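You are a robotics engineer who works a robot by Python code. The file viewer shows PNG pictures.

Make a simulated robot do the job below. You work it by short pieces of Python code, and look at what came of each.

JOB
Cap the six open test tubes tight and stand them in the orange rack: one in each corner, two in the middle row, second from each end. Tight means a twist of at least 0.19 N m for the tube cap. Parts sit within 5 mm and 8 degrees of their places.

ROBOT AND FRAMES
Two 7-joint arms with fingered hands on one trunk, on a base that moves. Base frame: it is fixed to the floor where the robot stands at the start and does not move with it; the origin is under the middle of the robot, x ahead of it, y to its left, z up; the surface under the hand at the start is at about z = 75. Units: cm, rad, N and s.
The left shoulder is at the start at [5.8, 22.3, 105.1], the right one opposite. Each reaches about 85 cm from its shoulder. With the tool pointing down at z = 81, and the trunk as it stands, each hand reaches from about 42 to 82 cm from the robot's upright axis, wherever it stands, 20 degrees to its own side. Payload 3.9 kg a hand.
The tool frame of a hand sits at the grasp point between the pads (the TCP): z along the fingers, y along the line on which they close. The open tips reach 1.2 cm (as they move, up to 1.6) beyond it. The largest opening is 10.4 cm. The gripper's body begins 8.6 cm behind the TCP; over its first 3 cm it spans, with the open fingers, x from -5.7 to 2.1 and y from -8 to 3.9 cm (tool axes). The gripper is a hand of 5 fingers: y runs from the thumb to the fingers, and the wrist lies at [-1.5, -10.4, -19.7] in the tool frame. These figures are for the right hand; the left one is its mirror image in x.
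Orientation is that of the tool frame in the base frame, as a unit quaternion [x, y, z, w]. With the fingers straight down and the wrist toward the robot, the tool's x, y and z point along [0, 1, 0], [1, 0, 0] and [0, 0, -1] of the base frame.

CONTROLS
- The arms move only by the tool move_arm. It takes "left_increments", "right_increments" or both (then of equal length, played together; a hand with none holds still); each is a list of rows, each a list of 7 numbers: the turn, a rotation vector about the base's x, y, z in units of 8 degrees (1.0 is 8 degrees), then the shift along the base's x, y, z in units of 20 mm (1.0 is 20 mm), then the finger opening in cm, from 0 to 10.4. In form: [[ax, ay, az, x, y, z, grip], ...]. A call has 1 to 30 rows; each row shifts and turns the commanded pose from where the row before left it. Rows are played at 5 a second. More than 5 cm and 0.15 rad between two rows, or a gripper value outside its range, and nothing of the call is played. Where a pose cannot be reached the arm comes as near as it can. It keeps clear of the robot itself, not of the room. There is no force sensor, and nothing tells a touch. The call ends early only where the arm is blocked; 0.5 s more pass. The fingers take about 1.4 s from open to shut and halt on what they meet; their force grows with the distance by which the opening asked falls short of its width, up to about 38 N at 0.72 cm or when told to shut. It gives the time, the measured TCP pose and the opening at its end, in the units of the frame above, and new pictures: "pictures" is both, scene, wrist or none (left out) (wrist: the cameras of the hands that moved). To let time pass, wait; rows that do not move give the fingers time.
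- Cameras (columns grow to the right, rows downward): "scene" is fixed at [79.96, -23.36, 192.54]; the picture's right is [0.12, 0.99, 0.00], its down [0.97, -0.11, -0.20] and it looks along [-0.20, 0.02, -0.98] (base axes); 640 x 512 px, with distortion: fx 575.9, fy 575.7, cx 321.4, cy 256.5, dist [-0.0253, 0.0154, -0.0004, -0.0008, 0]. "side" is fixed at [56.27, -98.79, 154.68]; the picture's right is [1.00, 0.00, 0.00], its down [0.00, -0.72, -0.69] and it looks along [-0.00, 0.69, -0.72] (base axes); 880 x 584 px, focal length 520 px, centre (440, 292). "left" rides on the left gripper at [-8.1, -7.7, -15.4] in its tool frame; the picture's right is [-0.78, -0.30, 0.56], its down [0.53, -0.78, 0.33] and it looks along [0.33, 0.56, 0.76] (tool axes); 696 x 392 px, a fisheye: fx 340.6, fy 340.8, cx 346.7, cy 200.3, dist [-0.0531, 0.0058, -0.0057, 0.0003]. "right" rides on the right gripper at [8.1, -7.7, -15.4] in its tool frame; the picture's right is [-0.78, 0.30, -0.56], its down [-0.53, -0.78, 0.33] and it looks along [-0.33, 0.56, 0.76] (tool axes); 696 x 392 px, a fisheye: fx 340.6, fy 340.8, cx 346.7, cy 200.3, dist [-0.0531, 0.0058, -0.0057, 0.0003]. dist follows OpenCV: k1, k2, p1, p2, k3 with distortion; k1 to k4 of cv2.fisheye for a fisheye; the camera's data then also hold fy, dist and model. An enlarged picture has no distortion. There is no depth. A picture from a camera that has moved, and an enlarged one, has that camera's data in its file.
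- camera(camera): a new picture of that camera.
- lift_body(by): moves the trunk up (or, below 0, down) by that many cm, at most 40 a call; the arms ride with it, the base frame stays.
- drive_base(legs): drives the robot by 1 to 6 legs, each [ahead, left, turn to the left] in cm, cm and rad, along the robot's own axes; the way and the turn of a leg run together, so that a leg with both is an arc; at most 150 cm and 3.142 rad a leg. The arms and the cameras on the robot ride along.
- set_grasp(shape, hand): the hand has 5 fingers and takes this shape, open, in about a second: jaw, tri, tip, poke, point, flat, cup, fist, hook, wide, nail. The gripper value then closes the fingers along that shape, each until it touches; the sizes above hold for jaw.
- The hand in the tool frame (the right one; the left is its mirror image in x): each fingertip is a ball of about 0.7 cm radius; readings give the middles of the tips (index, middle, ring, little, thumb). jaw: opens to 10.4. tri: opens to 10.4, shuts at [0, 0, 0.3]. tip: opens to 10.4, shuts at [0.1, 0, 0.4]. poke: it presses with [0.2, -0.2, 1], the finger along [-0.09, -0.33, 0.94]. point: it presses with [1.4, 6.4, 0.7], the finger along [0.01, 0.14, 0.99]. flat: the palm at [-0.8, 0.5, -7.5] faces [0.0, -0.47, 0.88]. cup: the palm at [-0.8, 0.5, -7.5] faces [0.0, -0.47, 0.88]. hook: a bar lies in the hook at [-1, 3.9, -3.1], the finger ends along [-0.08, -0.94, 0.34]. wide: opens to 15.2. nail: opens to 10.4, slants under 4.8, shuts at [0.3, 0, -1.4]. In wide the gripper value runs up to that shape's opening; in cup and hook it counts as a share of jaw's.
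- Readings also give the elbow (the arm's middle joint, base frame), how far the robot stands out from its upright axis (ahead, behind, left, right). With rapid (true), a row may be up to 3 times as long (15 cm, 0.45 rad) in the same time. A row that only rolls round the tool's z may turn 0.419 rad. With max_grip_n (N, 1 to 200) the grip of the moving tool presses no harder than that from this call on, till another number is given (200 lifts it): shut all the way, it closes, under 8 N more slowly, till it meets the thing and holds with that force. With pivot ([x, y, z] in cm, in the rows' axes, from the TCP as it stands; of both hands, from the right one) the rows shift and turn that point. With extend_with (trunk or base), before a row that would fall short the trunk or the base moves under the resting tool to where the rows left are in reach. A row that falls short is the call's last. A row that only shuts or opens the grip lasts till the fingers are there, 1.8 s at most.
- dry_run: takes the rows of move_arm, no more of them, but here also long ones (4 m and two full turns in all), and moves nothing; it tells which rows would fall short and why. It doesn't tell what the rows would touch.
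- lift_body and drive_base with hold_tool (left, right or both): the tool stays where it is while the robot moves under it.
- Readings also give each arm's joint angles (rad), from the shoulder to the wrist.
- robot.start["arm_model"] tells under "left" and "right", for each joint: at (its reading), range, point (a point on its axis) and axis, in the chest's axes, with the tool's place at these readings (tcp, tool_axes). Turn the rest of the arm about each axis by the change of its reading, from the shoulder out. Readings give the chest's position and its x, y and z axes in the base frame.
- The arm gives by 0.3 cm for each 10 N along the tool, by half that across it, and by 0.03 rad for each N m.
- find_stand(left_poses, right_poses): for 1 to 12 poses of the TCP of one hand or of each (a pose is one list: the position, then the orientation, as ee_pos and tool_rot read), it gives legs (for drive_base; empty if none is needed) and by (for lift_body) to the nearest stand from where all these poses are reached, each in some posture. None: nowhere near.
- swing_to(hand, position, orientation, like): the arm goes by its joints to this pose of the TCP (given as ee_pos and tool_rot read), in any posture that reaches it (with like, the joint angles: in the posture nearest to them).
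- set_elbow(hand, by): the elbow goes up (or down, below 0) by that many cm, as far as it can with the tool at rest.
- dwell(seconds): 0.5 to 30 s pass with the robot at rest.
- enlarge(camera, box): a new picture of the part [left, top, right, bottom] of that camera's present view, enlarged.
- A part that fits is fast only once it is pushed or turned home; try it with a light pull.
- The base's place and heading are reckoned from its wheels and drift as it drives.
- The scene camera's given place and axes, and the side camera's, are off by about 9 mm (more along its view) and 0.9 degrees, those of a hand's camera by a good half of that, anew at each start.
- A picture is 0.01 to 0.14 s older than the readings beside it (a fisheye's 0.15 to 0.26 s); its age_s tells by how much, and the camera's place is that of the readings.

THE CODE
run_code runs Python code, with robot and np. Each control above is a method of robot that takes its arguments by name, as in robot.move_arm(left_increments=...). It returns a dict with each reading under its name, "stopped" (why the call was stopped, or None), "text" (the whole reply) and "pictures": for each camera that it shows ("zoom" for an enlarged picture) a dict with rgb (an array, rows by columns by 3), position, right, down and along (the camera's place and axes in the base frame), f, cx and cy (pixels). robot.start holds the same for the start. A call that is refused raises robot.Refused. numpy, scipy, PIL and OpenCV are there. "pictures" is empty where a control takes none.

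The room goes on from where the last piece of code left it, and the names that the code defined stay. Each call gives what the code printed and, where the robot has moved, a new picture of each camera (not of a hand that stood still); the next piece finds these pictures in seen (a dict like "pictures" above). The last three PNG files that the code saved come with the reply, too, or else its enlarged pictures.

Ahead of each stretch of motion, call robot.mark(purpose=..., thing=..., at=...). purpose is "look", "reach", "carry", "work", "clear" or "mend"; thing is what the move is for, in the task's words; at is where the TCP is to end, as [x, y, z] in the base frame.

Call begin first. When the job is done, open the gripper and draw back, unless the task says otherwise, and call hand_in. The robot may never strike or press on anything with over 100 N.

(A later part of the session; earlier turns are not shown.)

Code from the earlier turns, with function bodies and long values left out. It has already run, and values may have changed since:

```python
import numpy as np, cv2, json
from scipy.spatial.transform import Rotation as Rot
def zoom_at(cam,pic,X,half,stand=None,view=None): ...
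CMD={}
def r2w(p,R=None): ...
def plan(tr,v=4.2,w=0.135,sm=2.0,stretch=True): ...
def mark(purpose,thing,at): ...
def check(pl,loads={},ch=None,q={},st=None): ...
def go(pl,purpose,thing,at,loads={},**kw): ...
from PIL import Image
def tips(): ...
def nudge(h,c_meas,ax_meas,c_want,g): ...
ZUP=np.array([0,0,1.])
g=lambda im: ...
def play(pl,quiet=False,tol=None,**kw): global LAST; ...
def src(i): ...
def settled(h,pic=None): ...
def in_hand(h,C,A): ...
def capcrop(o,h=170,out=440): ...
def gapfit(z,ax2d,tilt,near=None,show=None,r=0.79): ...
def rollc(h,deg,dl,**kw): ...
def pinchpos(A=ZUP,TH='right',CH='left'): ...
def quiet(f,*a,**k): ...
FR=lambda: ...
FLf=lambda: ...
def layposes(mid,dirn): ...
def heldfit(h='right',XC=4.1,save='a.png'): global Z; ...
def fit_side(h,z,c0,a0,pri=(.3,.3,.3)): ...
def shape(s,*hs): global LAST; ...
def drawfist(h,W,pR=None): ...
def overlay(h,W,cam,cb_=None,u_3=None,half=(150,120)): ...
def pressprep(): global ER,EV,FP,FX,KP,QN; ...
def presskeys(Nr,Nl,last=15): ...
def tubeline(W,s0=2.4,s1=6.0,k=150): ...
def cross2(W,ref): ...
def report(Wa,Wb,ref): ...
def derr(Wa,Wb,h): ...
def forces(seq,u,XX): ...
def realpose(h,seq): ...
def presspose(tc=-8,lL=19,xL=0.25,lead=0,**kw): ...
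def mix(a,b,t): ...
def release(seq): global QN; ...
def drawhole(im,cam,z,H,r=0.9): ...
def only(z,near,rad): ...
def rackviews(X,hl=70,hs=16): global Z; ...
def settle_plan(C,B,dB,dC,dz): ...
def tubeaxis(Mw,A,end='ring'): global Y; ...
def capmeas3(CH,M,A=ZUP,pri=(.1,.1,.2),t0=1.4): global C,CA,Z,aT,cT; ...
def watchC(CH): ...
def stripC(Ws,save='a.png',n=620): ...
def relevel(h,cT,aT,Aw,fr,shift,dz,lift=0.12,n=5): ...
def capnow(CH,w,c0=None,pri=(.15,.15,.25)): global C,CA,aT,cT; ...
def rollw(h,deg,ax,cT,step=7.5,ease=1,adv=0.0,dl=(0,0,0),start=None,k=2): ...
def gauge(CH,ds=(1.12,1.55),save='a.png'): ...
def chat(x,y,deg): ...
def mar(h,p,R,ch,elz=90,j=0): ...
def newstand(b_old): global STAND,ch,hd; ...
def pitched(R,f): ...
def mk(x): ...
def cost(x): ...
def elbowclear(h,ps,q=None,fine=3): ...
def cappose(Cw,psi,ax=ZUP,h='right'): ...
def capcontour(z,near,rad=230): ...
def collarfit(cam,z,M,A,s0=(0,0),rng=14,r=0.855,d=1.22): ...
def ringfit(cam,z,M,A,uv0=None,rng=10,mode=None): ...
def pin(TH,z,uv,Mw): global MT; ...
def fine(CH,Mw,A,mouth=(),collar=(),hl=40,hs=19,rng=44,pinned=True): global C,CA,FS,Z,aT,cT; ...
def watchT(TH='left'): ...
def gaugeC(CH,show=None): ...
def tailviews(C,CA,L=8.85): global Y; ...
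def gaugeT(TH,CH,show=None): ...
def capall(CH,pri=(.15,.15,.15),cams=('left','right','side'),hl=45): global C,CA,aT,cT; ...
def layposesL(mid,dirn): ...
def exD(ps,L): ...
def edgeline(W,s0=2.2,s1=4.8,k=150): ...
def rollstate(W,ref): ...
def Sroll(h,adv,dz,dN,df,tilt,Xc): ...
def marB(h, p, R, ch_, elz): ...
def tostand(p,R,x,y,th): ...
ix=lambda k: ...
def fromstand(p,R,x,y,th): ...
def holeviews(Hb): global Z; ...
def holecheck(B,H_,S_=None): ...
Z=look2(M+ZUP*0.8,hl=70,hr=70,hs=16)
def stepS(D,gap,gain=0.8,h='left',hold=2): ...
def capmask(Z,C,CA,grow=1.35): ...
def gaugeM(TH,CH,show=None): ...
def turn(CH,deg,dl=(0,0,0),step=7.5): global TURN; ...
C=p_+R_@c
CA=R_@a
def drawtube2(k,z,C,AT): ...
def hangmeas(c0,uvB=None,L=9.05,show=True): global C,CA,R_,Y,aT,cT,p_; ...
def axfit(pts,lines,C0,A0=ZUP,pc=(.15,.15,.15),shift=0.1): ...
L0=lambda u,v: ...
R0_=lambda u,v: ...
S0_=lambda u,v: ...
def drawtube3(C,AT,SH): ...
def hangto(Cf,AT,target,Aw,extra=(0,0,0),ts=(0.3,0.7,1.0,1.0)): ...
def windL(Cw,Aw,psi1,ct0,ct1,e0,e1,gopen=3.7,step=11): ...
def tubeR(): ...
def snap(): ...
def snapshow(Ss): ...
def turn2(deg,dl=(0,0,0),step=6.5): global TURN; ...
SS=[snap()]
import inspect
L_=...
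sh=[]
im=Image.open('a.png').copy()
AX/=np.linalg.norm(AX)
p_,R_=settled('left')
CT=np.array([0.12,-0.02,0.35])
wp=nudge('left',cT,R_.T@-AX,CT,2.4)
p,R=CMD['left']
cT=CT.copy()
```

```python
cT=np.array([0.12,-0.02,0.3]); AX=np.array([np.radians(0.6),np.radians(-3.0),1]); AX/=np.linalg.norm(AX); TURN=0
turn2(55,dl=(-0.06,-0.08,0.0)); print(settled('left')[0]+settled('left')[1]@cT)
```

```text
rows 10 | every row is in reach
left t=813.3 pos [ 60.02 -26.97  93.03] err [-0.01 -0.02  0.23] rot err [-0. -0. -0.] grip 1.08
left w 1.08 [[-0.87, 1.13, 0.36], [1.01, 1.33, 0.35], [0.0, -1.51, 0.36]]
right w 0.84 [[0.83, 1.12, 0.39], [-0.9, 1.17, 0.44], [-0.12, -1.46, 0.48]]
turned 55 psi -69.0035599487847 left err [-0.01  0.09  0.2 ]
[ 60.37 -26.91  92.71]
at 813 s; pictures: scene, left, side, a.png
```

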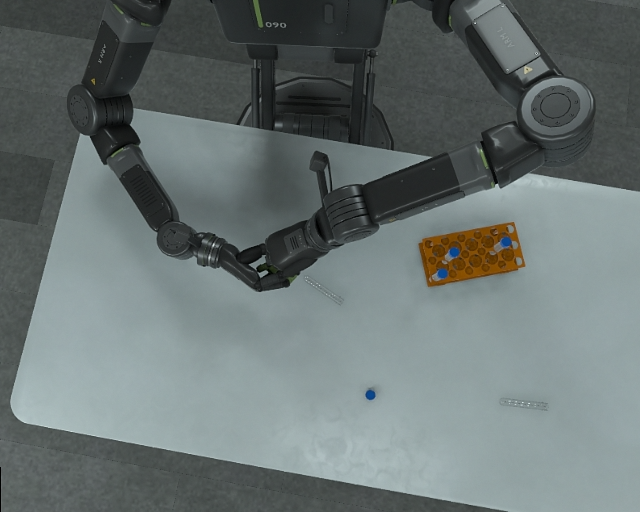

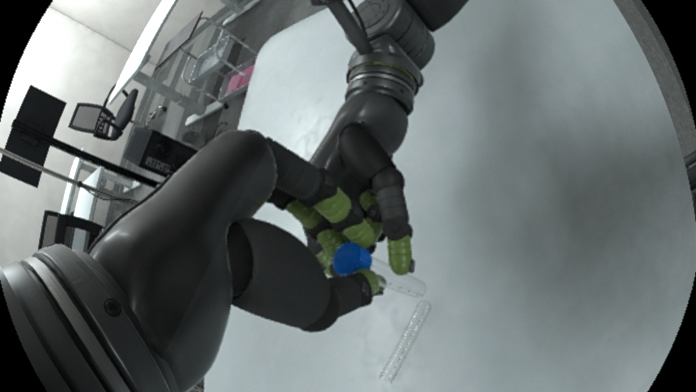

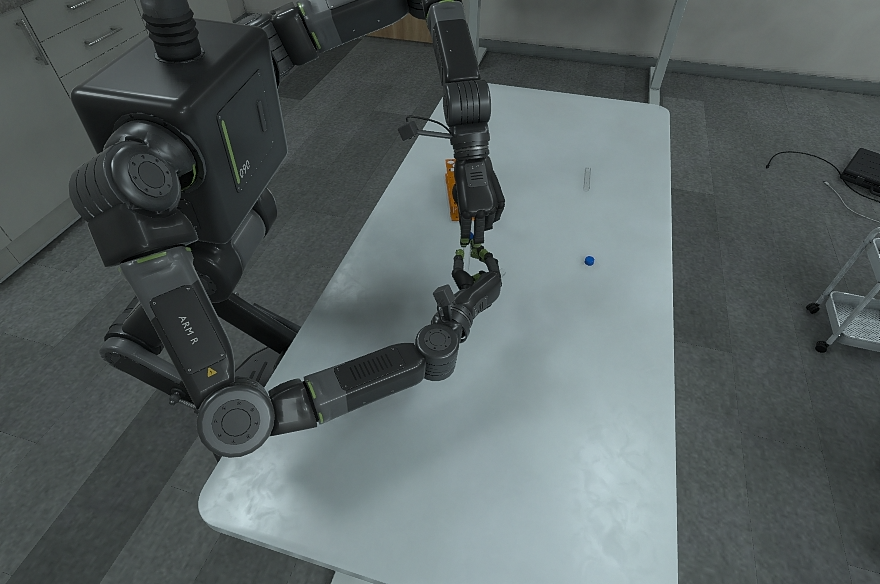

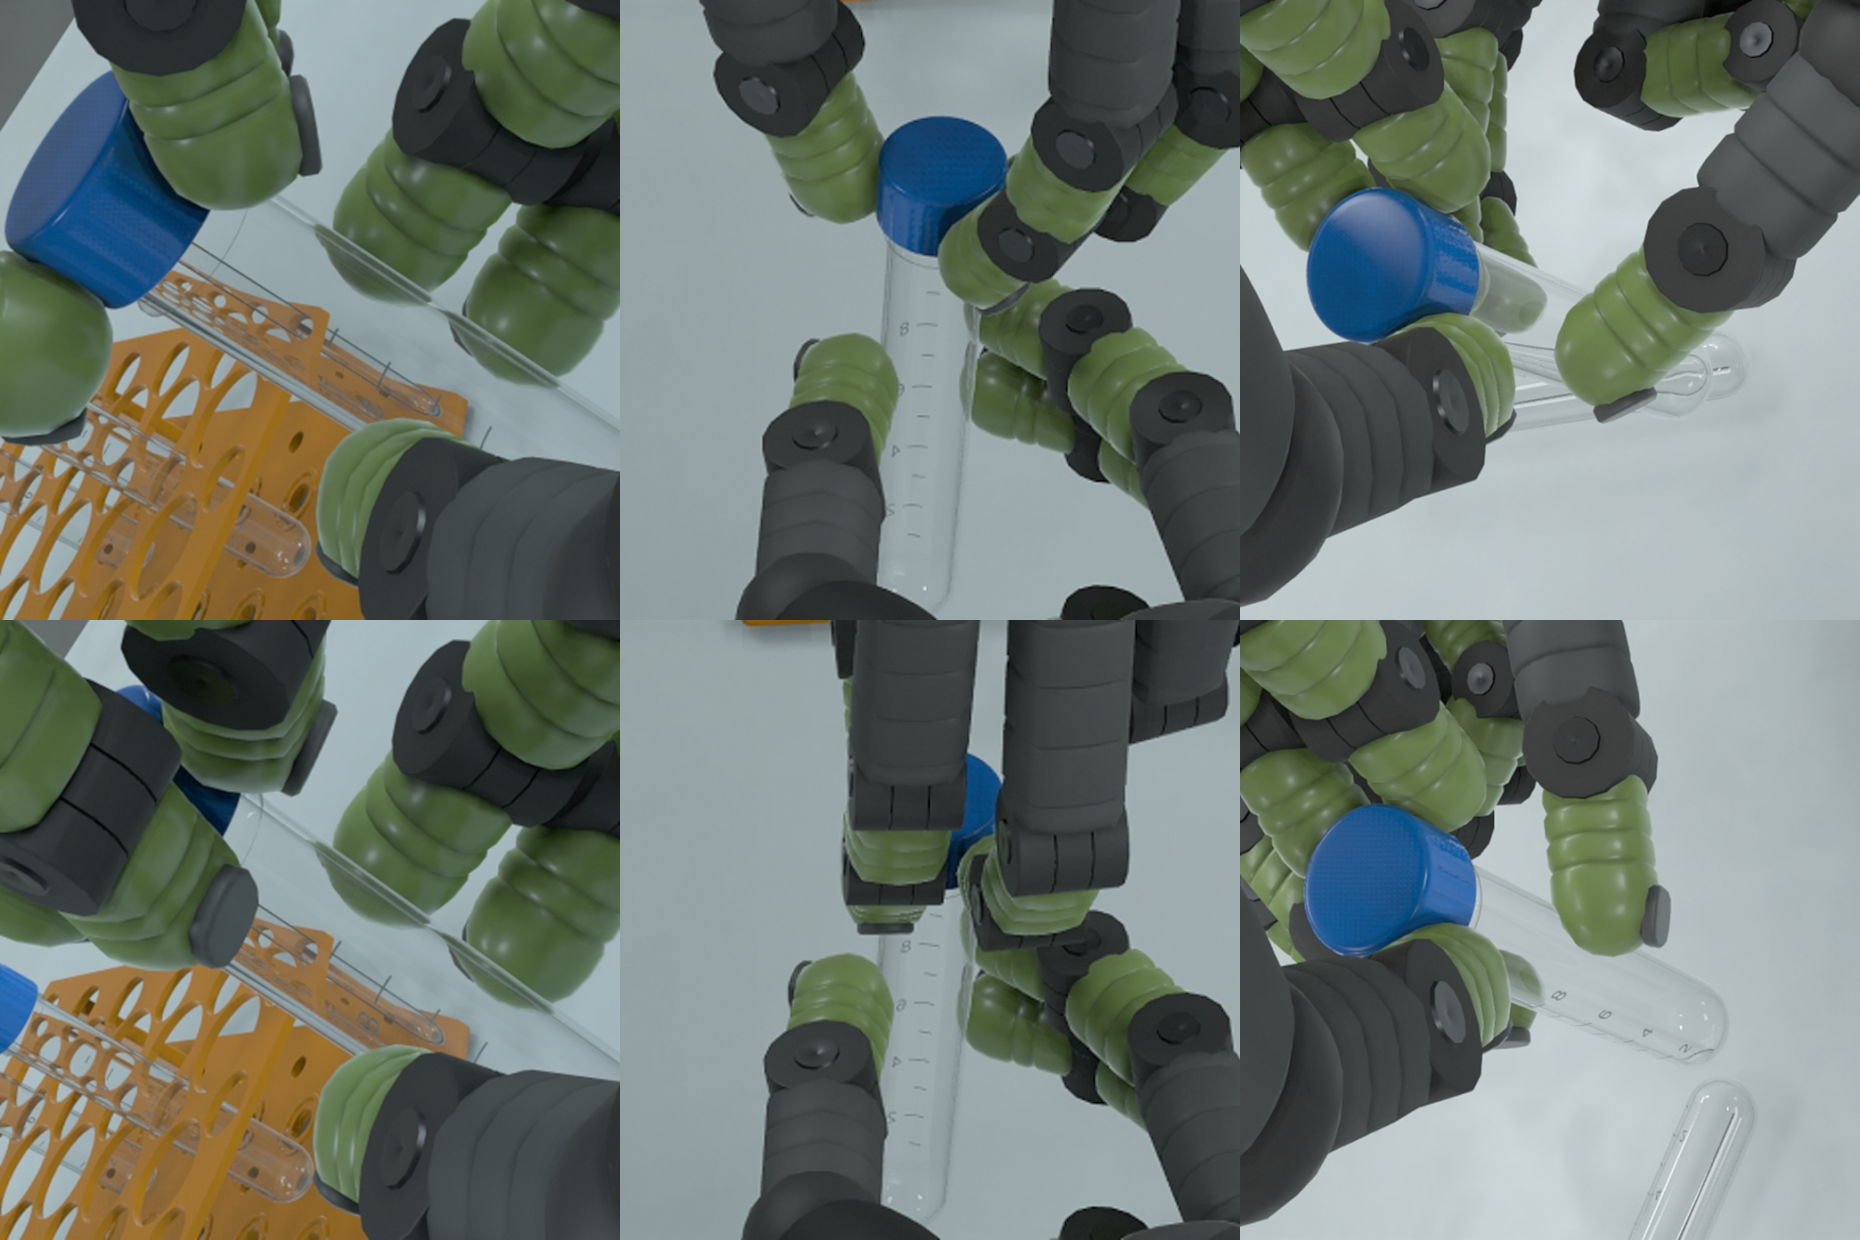

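```python
turn2(55,dl=(0.03,0.13,0.06)); print(settled('left')[0]+settled('left')[1]@cT)
```

```text
rows 10 | every row is in reach
left t=815.9 pos [ 60.15 -26.72  92.88] err [ 0.07 -0.01  0.05] rot err [-0. -0. -0.] grip 1.01
left w 1.01 [[-0.85, 1.04, 0.41], [1.01, 1.33, 0.35], [0.0, -1.51, 0.36]]
right w 0.84 [[0.83, 1.12, 0.39], [-0.9, 1.17, 0.44], [-0.12, -1.46, 0.48]]
turned 110 psi -124.03261537273896 left err [0.05 0.07 0.18]
[ 60.47 -26.8   92.71]
at 816 s; pictures: scene, left, side, a.png
```

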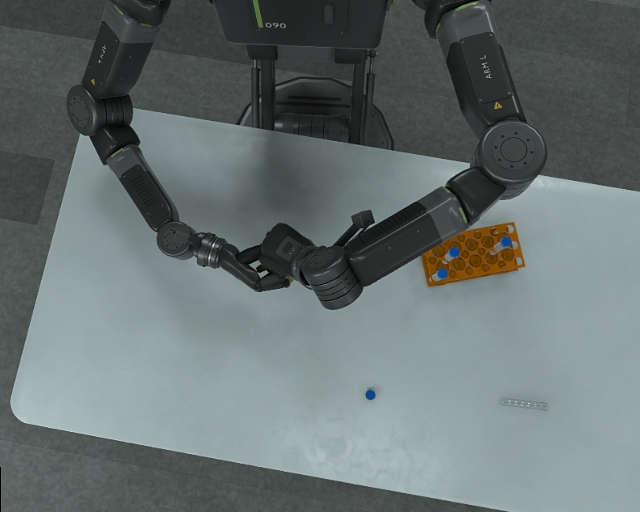

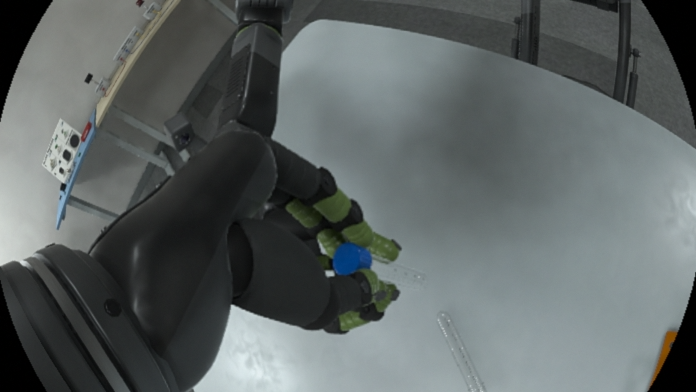

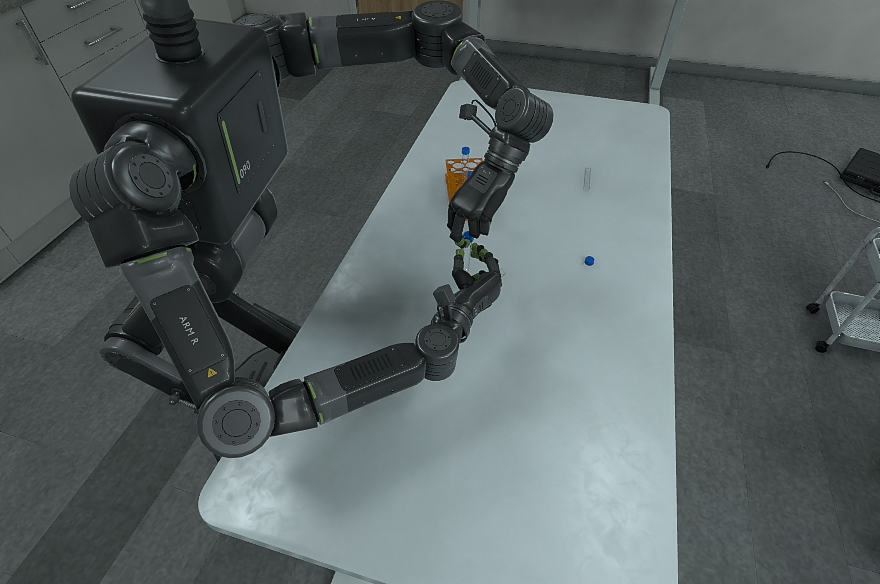

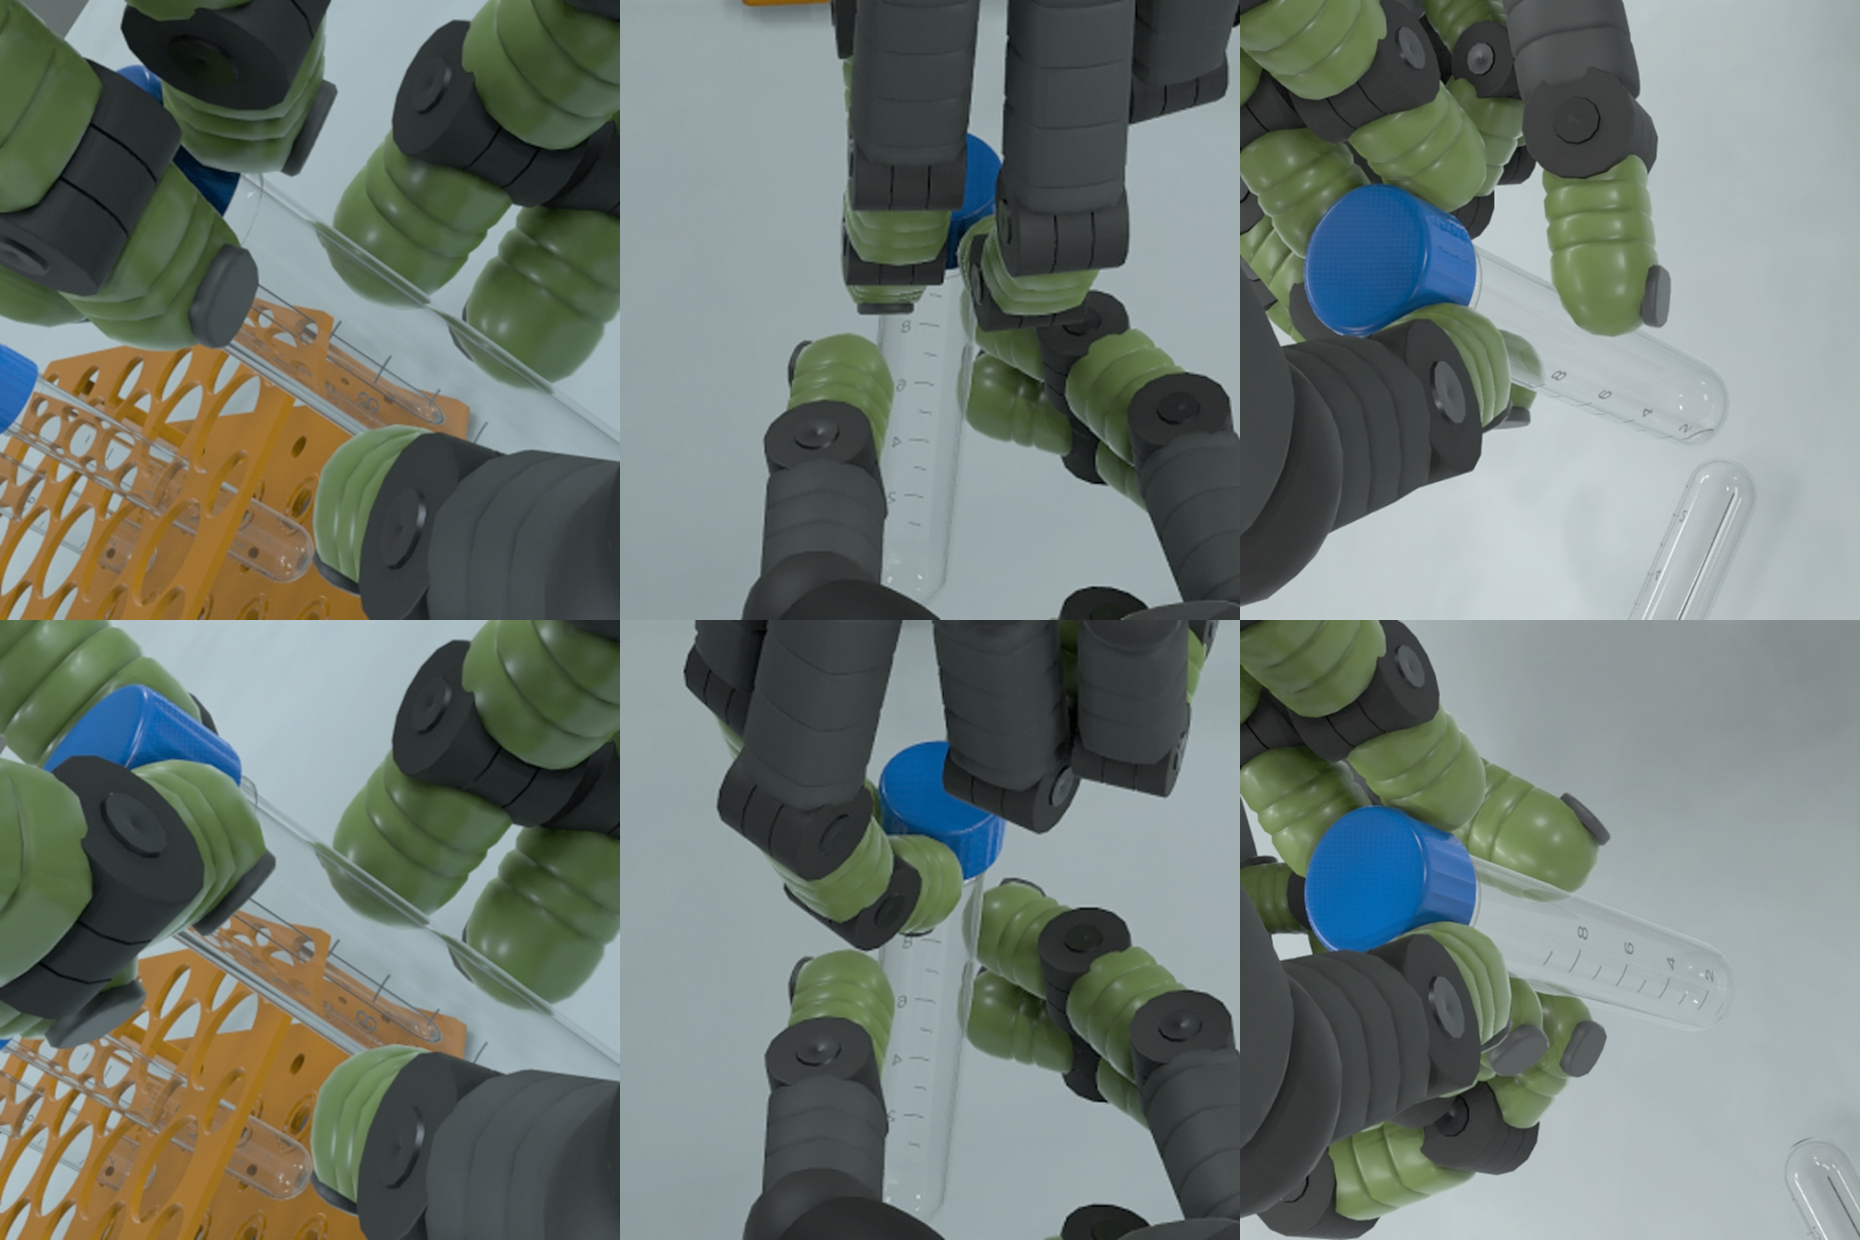

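```python
turn2(16,dl=(0,0.02,0.0),step=5); sh=[]
try: gaugeT('right','left',sh)
except Exception as e: print(e)
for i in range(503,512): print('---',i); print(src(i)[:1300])
```

```text
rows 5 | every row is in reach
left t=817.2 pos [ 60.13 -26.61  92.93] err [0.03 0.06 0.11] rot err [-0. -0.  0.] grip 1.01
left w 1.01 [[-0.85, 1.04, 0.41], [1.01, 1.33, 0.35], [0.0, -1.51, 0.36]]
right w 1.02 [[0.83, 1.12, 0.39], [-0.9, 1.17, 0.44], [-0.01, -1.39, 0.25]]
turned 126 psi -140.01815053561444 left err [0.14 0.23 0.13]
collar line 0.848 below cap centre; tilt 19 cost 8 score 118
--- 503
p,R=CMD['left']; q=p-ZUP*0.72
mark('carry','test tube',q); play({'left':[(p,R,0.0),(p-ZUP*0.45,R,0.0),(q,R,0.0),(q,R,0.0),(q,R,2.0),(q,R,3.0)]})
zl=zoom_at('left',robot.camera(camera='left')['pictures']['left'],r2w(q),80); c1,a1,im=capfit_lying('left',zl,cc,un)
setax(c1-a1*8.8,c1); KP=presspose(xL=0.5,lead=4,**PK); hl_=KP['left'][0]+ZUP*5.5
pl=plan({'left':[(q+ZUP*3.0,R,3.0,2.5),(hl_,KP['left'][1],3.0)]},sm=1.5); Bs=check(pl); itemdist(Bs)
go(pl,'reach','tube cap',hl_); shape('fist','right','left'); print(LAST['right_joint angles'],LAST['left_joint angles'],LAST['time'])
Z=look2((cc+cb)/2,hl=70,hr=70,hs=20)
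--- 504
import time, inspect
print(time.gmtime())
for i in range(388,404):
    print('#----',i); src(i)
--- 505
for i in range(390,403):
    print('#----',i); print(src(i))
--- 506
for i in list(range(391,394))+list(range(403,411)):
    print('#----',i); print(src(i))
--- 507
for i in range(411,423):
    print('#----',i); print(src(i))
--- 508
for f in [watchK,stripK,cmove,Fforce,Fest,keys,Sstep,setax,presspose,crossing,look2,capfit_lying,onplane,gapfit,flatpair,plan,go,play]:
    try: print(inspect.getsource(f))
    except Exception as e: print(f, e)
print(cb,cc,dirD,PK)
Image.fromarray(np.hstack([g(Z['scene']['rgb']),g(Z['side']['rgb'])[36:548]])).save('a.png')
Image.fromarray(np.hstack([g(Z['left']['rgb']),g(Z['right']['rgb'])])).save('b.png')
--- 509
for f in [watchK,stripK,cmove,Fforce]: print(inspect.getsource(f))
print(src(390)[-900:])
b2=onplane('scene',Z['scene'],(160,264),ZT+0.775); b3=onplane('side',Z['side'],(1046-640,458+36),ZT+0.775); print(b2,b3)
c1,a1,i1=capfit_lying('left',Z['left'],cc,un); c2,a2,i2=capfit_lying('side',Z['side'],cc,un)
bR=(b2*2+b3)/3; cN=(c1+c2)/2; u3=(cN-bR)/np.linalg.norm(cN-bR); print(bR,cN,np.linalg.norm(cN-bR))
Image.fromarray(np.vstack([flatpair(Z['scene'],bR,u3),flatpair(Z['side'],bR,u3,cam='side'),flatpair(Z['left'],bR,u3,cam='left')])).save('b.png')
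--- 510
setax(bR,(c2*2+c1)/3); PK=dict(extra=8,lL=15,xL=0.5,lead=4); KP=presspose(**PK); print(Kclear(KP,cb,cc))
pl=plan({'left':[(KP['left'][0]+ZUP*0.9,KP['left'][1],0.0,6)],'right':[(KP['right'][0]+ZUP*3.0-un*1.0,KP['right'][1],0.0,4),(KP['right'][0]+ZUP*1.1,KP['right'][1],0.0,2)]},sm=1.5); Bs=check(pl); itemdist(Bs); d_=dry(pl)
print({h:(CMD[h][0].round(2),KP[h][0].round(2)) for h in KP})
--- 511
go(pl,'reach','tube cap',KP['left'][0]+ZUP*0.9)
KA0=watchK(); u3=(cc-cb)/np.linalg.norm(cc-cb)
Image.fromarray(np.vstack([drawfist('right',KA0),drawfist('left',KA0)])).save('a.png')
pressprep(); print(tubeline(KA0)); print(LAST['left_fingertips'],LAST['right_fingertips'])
at 817 s; pictures: scene, left, side, a.png
```

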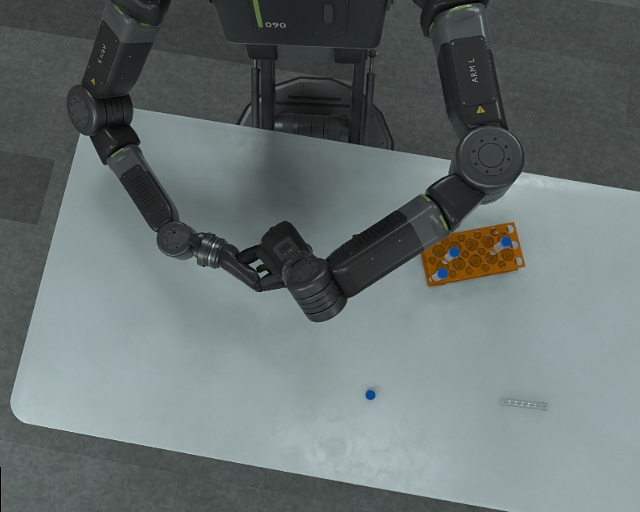

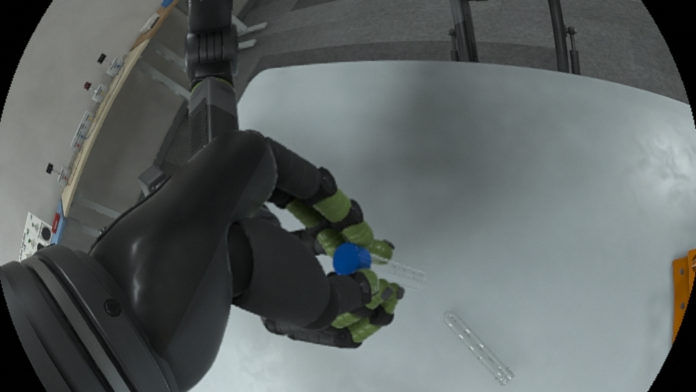

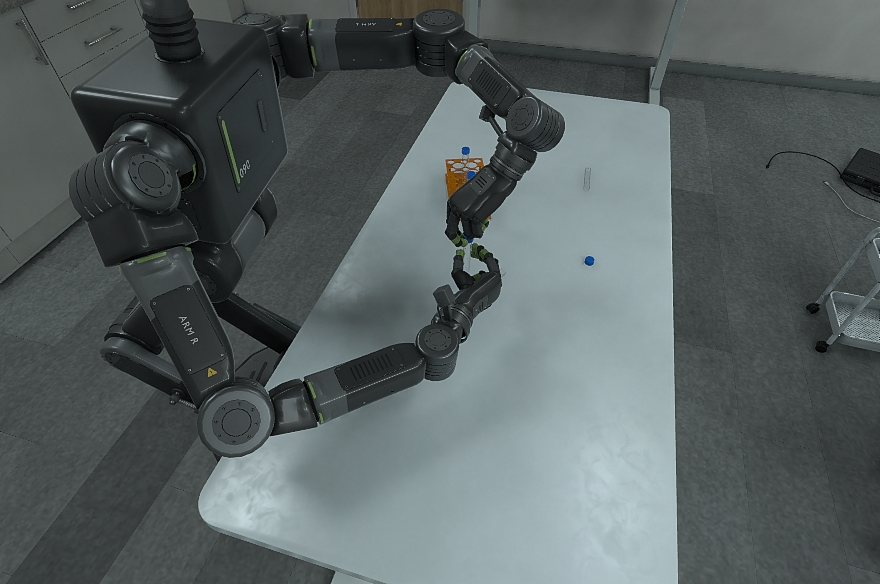

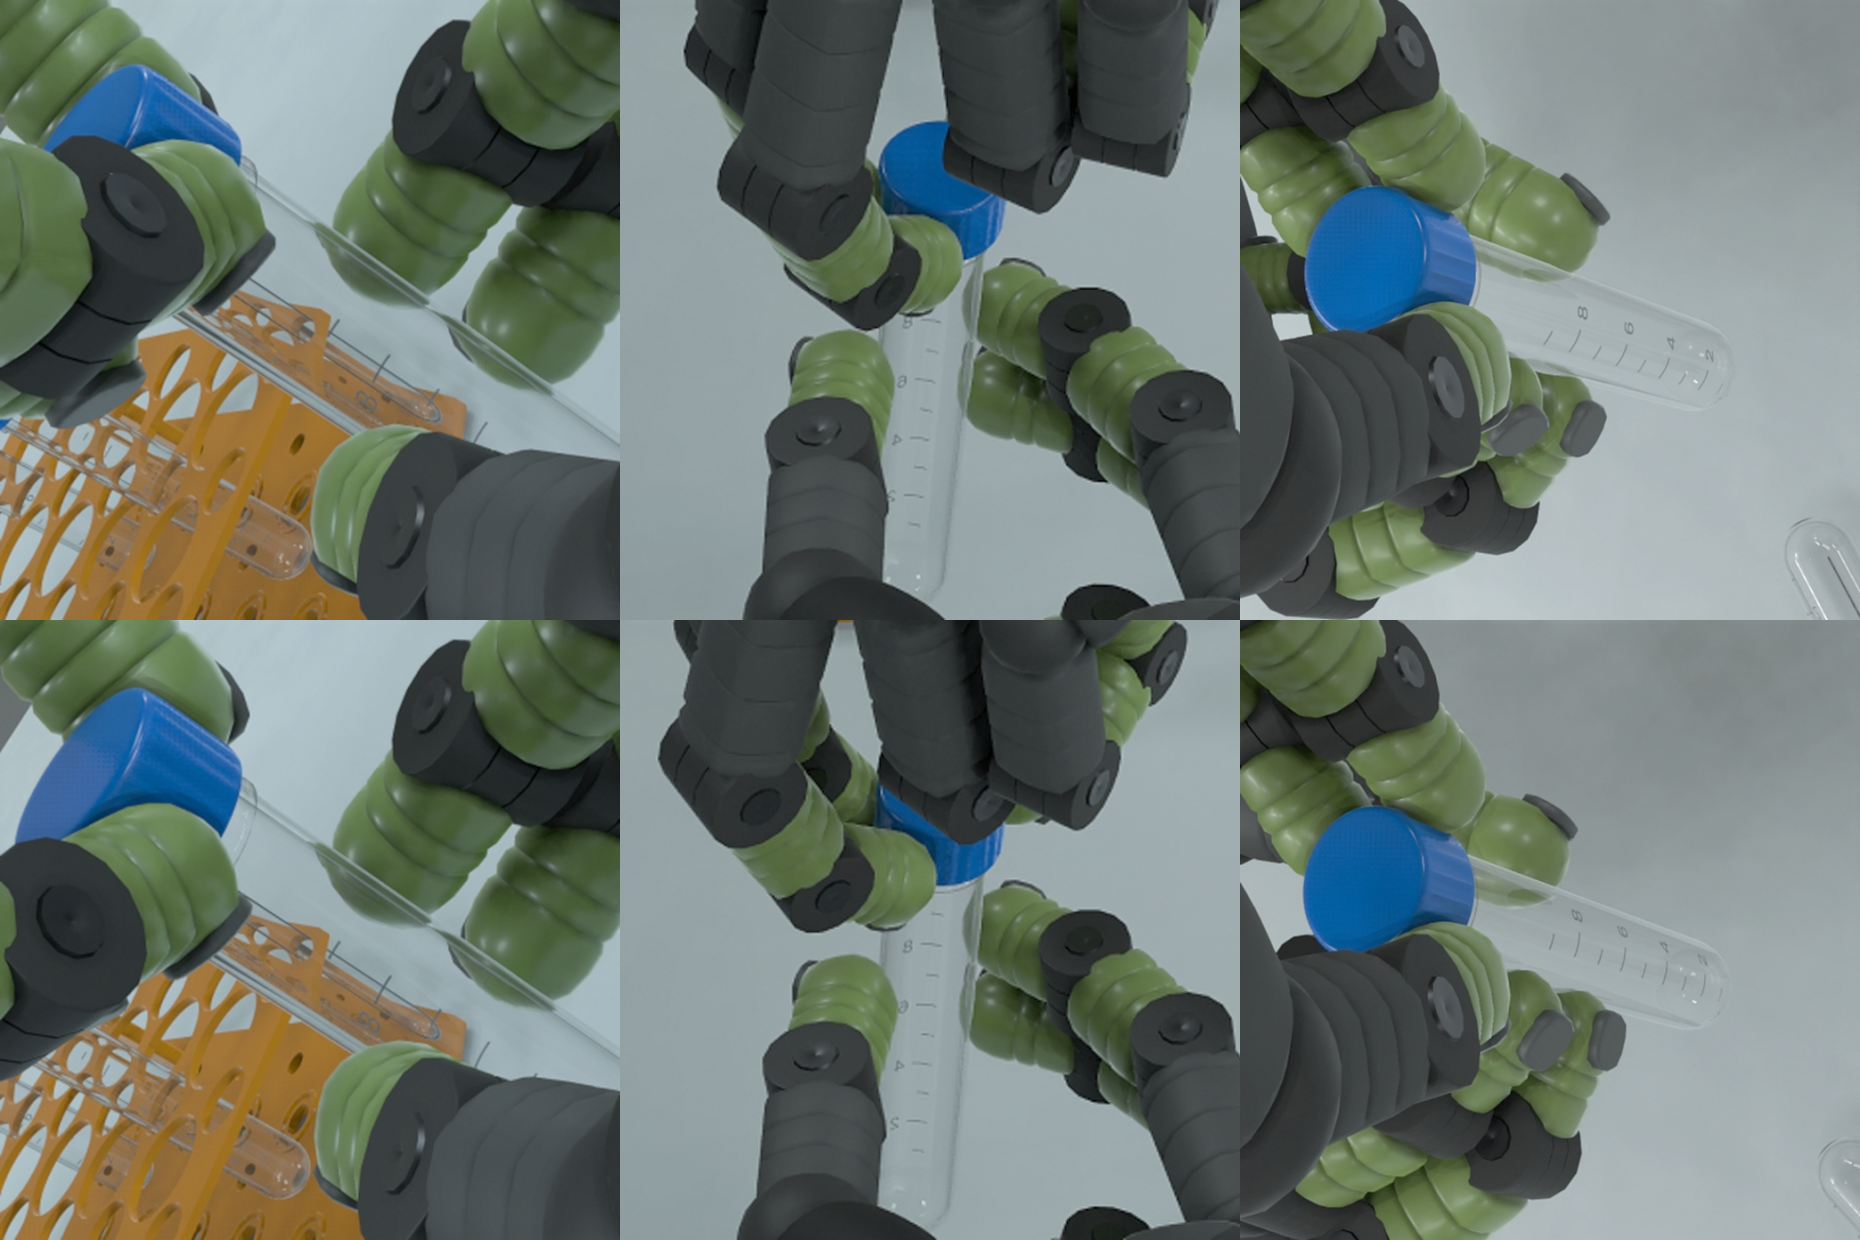

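```python
turn2(9,step=3); sh=[]
try: gaugeT('right','left',sh)
except Exception as e: print(e)
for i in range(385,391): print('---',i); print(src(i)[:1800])
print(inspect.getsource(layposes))
```

```text
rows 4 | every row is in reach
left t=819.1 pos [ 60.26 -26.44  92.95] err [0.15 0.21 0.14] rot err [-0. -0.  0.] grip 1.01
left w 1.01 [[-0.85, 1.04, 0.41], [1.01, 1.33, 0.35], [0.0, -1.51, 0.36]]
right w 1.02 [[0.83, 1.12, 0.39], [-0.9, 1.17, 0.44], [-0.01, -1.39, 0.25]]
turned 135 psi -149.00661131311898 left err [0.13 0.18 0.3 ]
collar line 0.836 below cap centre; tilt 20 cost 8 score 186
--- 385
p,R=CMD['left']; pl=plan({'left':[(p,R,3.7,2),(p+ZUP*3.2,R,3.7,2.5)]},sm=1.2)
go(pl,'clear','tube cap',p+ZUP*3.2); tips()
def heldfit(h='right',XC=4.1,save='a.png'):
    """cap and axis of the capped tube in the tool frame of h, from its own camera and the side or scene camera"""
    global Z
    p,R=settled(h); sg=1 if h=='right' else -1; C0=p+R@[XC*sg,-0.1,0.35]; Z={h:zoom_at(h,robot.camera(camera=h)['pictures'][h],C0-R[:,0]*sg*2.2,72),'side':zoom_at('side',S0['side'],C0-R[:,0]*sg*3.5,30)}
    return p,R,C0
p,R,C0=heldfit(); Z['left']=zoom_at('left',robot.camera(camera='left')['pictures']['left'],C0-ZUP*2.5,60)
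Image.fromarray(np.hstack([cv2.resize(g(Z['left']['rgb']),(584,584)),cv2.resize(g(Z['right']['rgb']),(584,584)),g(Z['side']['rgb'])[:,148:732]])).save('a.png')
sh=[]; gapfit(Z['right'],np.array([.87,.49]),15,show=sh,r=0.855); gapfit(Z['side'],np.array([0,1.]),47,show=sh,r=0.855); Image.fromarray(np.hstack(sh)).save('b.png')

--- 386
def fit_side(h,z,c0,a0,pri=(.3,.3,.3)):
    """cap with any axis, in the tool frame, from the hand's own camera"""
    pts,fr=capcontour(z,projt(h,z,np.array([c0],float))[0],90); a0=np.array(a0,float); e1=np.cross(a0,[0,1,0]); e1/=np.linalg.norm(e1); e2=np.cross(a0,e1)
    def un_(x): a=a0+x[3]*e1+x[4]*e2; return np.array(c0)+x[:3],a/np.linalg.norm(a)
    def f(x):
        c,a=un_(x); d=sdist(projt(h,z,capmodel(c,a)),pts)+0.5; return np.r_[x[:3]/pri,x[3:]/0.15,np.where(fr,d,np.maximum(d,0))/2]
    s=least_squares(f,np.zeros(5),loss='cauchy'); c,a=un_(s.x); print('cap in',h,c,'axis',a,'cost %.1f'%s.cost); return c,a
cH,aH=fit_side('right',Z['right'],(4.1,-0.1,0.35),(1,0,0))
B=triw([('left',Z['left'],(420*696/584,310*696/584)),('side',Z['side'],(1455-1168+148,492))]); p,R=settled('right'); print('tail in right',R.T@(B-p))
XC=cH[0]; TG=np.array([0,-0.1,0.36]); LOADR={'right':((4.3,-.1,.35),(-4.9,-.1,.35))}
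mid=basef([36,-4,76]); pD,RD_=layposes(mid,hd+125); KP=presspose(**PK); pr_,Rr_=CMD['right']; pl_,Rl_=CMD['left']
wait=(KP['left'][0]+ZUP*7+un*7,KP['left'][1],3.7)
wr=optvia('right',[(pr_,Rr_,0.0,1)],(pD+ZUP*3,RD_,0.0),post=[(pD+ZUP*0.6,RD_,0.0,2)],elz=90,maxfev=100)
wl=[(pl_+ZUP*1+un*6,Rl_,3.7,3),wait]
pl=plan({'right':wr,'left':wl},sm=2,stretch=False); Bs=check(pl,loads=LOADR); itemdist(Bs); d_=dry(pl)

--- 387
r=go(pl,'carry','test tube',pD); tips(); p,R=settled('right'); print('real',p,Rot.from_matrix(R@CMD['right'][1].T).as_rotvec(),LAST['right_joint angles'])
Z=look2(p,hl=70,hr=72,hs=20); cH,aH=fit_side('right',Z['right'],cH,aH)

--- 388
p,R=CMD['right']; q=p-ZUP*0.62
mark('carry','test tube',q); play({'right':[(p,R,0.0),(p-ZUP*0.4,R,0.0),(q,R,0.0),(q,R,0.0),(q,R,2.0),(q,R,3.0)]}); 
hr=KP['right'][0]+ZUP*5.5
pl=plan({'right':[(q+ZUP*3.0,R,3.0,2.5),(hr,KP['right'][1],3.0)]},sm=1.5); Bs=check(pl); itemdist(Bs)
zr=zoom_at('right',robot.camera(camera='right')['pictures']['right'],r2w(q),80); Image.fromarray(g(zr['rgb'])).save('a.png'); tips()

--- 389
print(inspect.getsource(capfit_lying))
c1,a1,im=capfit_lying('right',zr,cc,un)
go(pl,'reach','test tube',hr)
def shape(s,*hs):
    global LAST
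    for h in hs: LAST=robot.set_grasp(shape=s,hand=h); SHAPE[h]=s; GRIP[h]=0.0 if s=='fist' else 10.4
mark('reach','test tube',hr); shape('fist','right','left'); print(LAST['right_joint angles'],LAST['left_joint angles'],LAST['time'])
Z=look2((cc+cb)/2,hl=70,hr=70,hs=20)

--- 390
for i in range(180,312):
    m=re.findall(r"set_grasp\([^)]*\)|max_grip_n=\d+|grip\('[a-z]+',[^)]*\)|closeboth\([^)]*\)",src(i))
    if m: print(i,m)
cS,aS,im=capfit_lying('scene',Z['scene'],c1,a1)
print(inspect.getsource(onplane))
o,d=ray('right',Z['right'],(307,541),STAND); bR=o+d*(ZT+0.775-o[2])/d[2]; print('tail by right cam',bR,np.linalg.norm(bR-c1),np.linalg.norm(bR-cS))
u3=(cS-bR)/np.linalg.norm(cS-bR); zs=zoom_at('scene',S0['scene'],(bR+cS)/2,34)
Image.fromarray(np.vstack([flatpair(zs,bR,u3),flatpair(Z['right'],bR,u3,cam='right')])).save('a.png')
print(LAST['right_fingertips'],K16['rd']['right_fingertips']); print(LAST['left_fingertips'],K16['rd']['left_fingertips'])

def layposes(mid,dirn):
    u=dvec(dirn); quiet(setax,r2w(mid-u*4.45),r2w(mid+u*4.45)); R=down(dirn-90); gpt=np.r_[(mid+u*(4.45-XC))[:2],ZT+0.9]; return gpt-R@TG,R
at 819 s; pictures: scene, left, side, a.png
```

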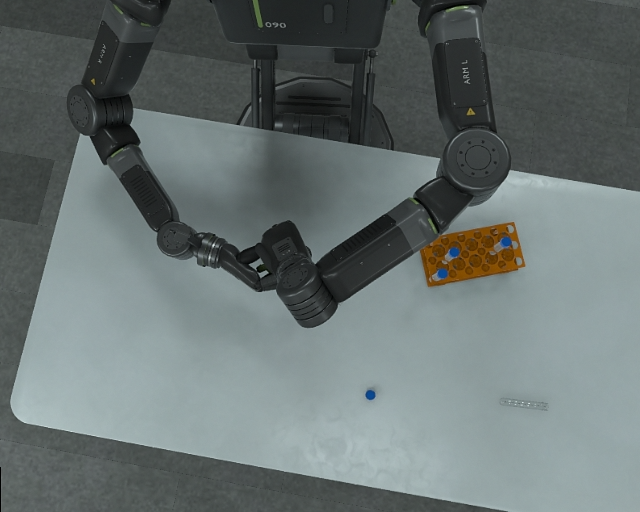

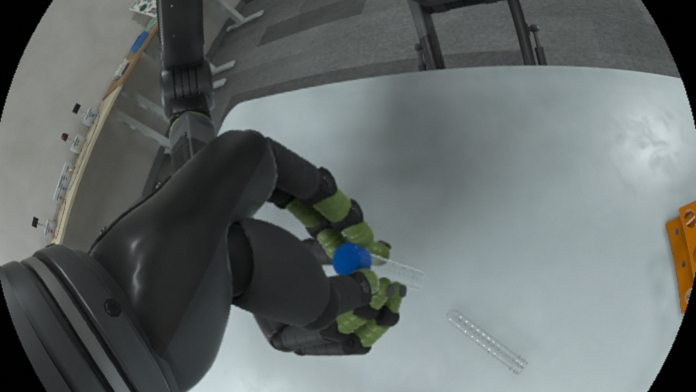

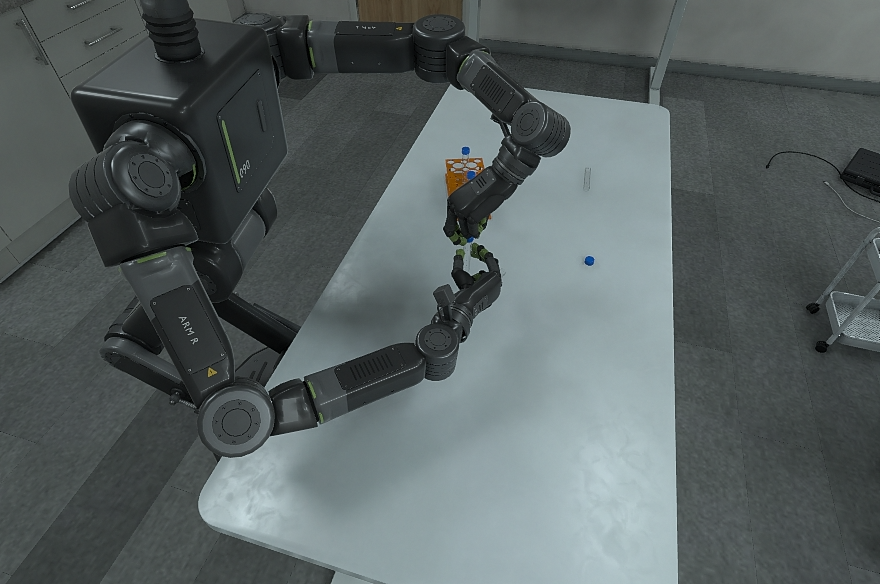

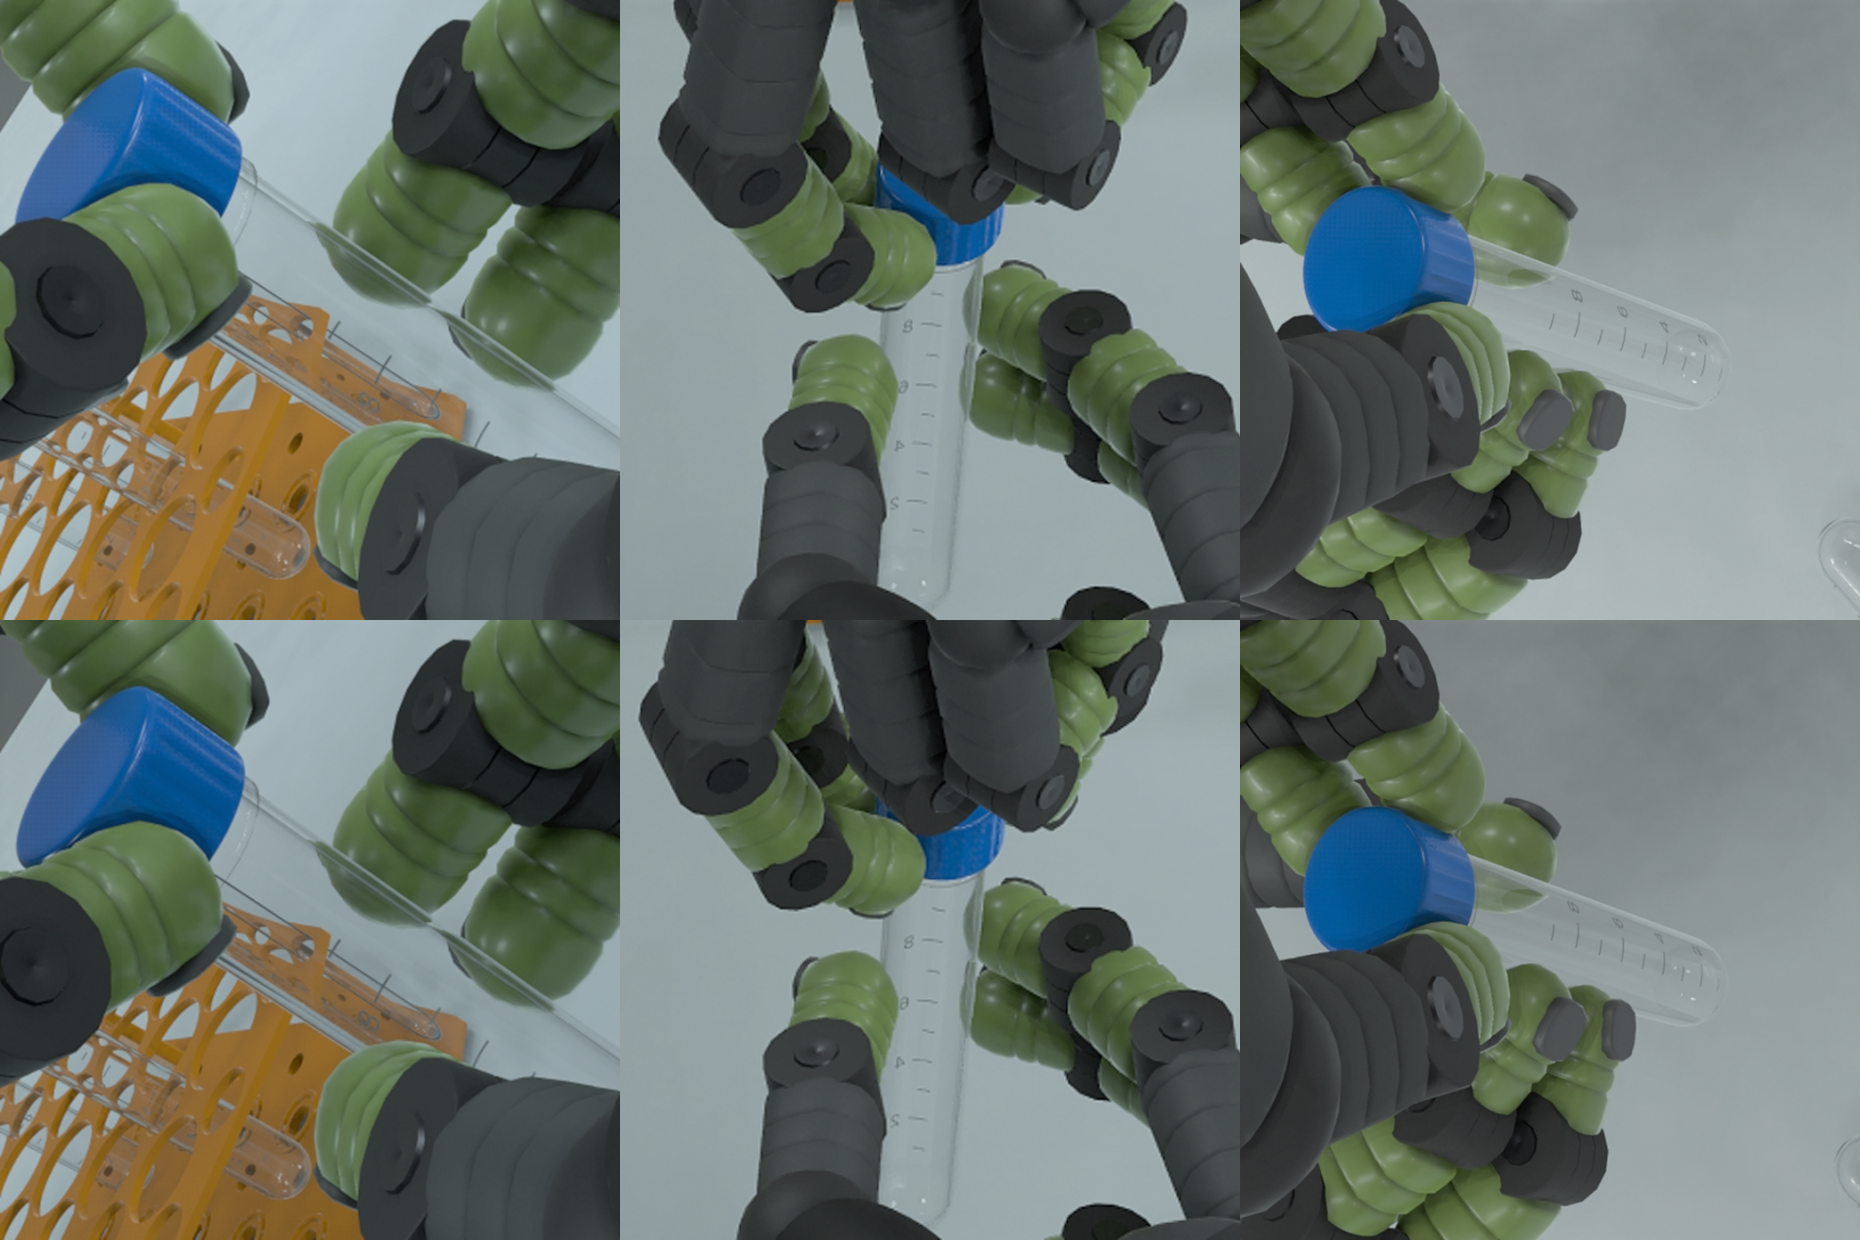

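```python
p,R=CMD['left']; pl=plan({'left':[(p,R,3.7,2),(p+ZUP*3.2,R,3.7,2.5)]},sm=1.2)
go(pl,'clear','tube cap',p+ZUP*3.2); tips()
p,R,C0=heldfit(XC=3.8); Z['left']=zoom_at('left',robot.camera(camera='left')['pictures']['left'],C0-ZUP*2.5,60)
Image.fromarray(np.hstack([cv2.resize(g(Z['left']['rgb']),(584,584)),cv2.resize(g(Z['right']['rgb']),(584,584)),g(Z['side']['rgb'])[:,148:732]])).save('a.png')
sh=[]; gapfit(Z['right'],np.array([.87,.49]),15,show=sh,r=0.855); gapfit(Z['side'],np.array([0,1.]),47,show=sh,r=0.855); Image.fromarray(np.hstack(sh)).save('b.png')
cH,aH=fit_side('right',Z['right'],(3.75,-0.05,0.2),(1,0,0))
```

```text
rows 7 | every row is in reach
left t=821.9 pos [ 60.28 -26.54  96.28] err [0.17 0.11 0.27] rot err [-0.  0.  0.] grip 3.45
left w 3.45 [[-0.91, 2.52, 0.41], [0.86, 2.5, 0.4], [0.0, -2.64, 0.29]]
right w 1.06 [[0.83, 1.12, 0.39], [-0.9, 1.17, 0.44], [-0.1, -1.42, 0.3]]
collar line 0.828 below cap centre; tilt 21 cost 10 score 209
collar line 0.832 below cap centre; tilt 48 cost 4 score 362
cap in right [ 3.6  -0.29  0.06] axis [ 0.99 -0.03 -0.1 ] cost 6.1
at 822 s; pictures: scene, left, side, a.png, b.png
```

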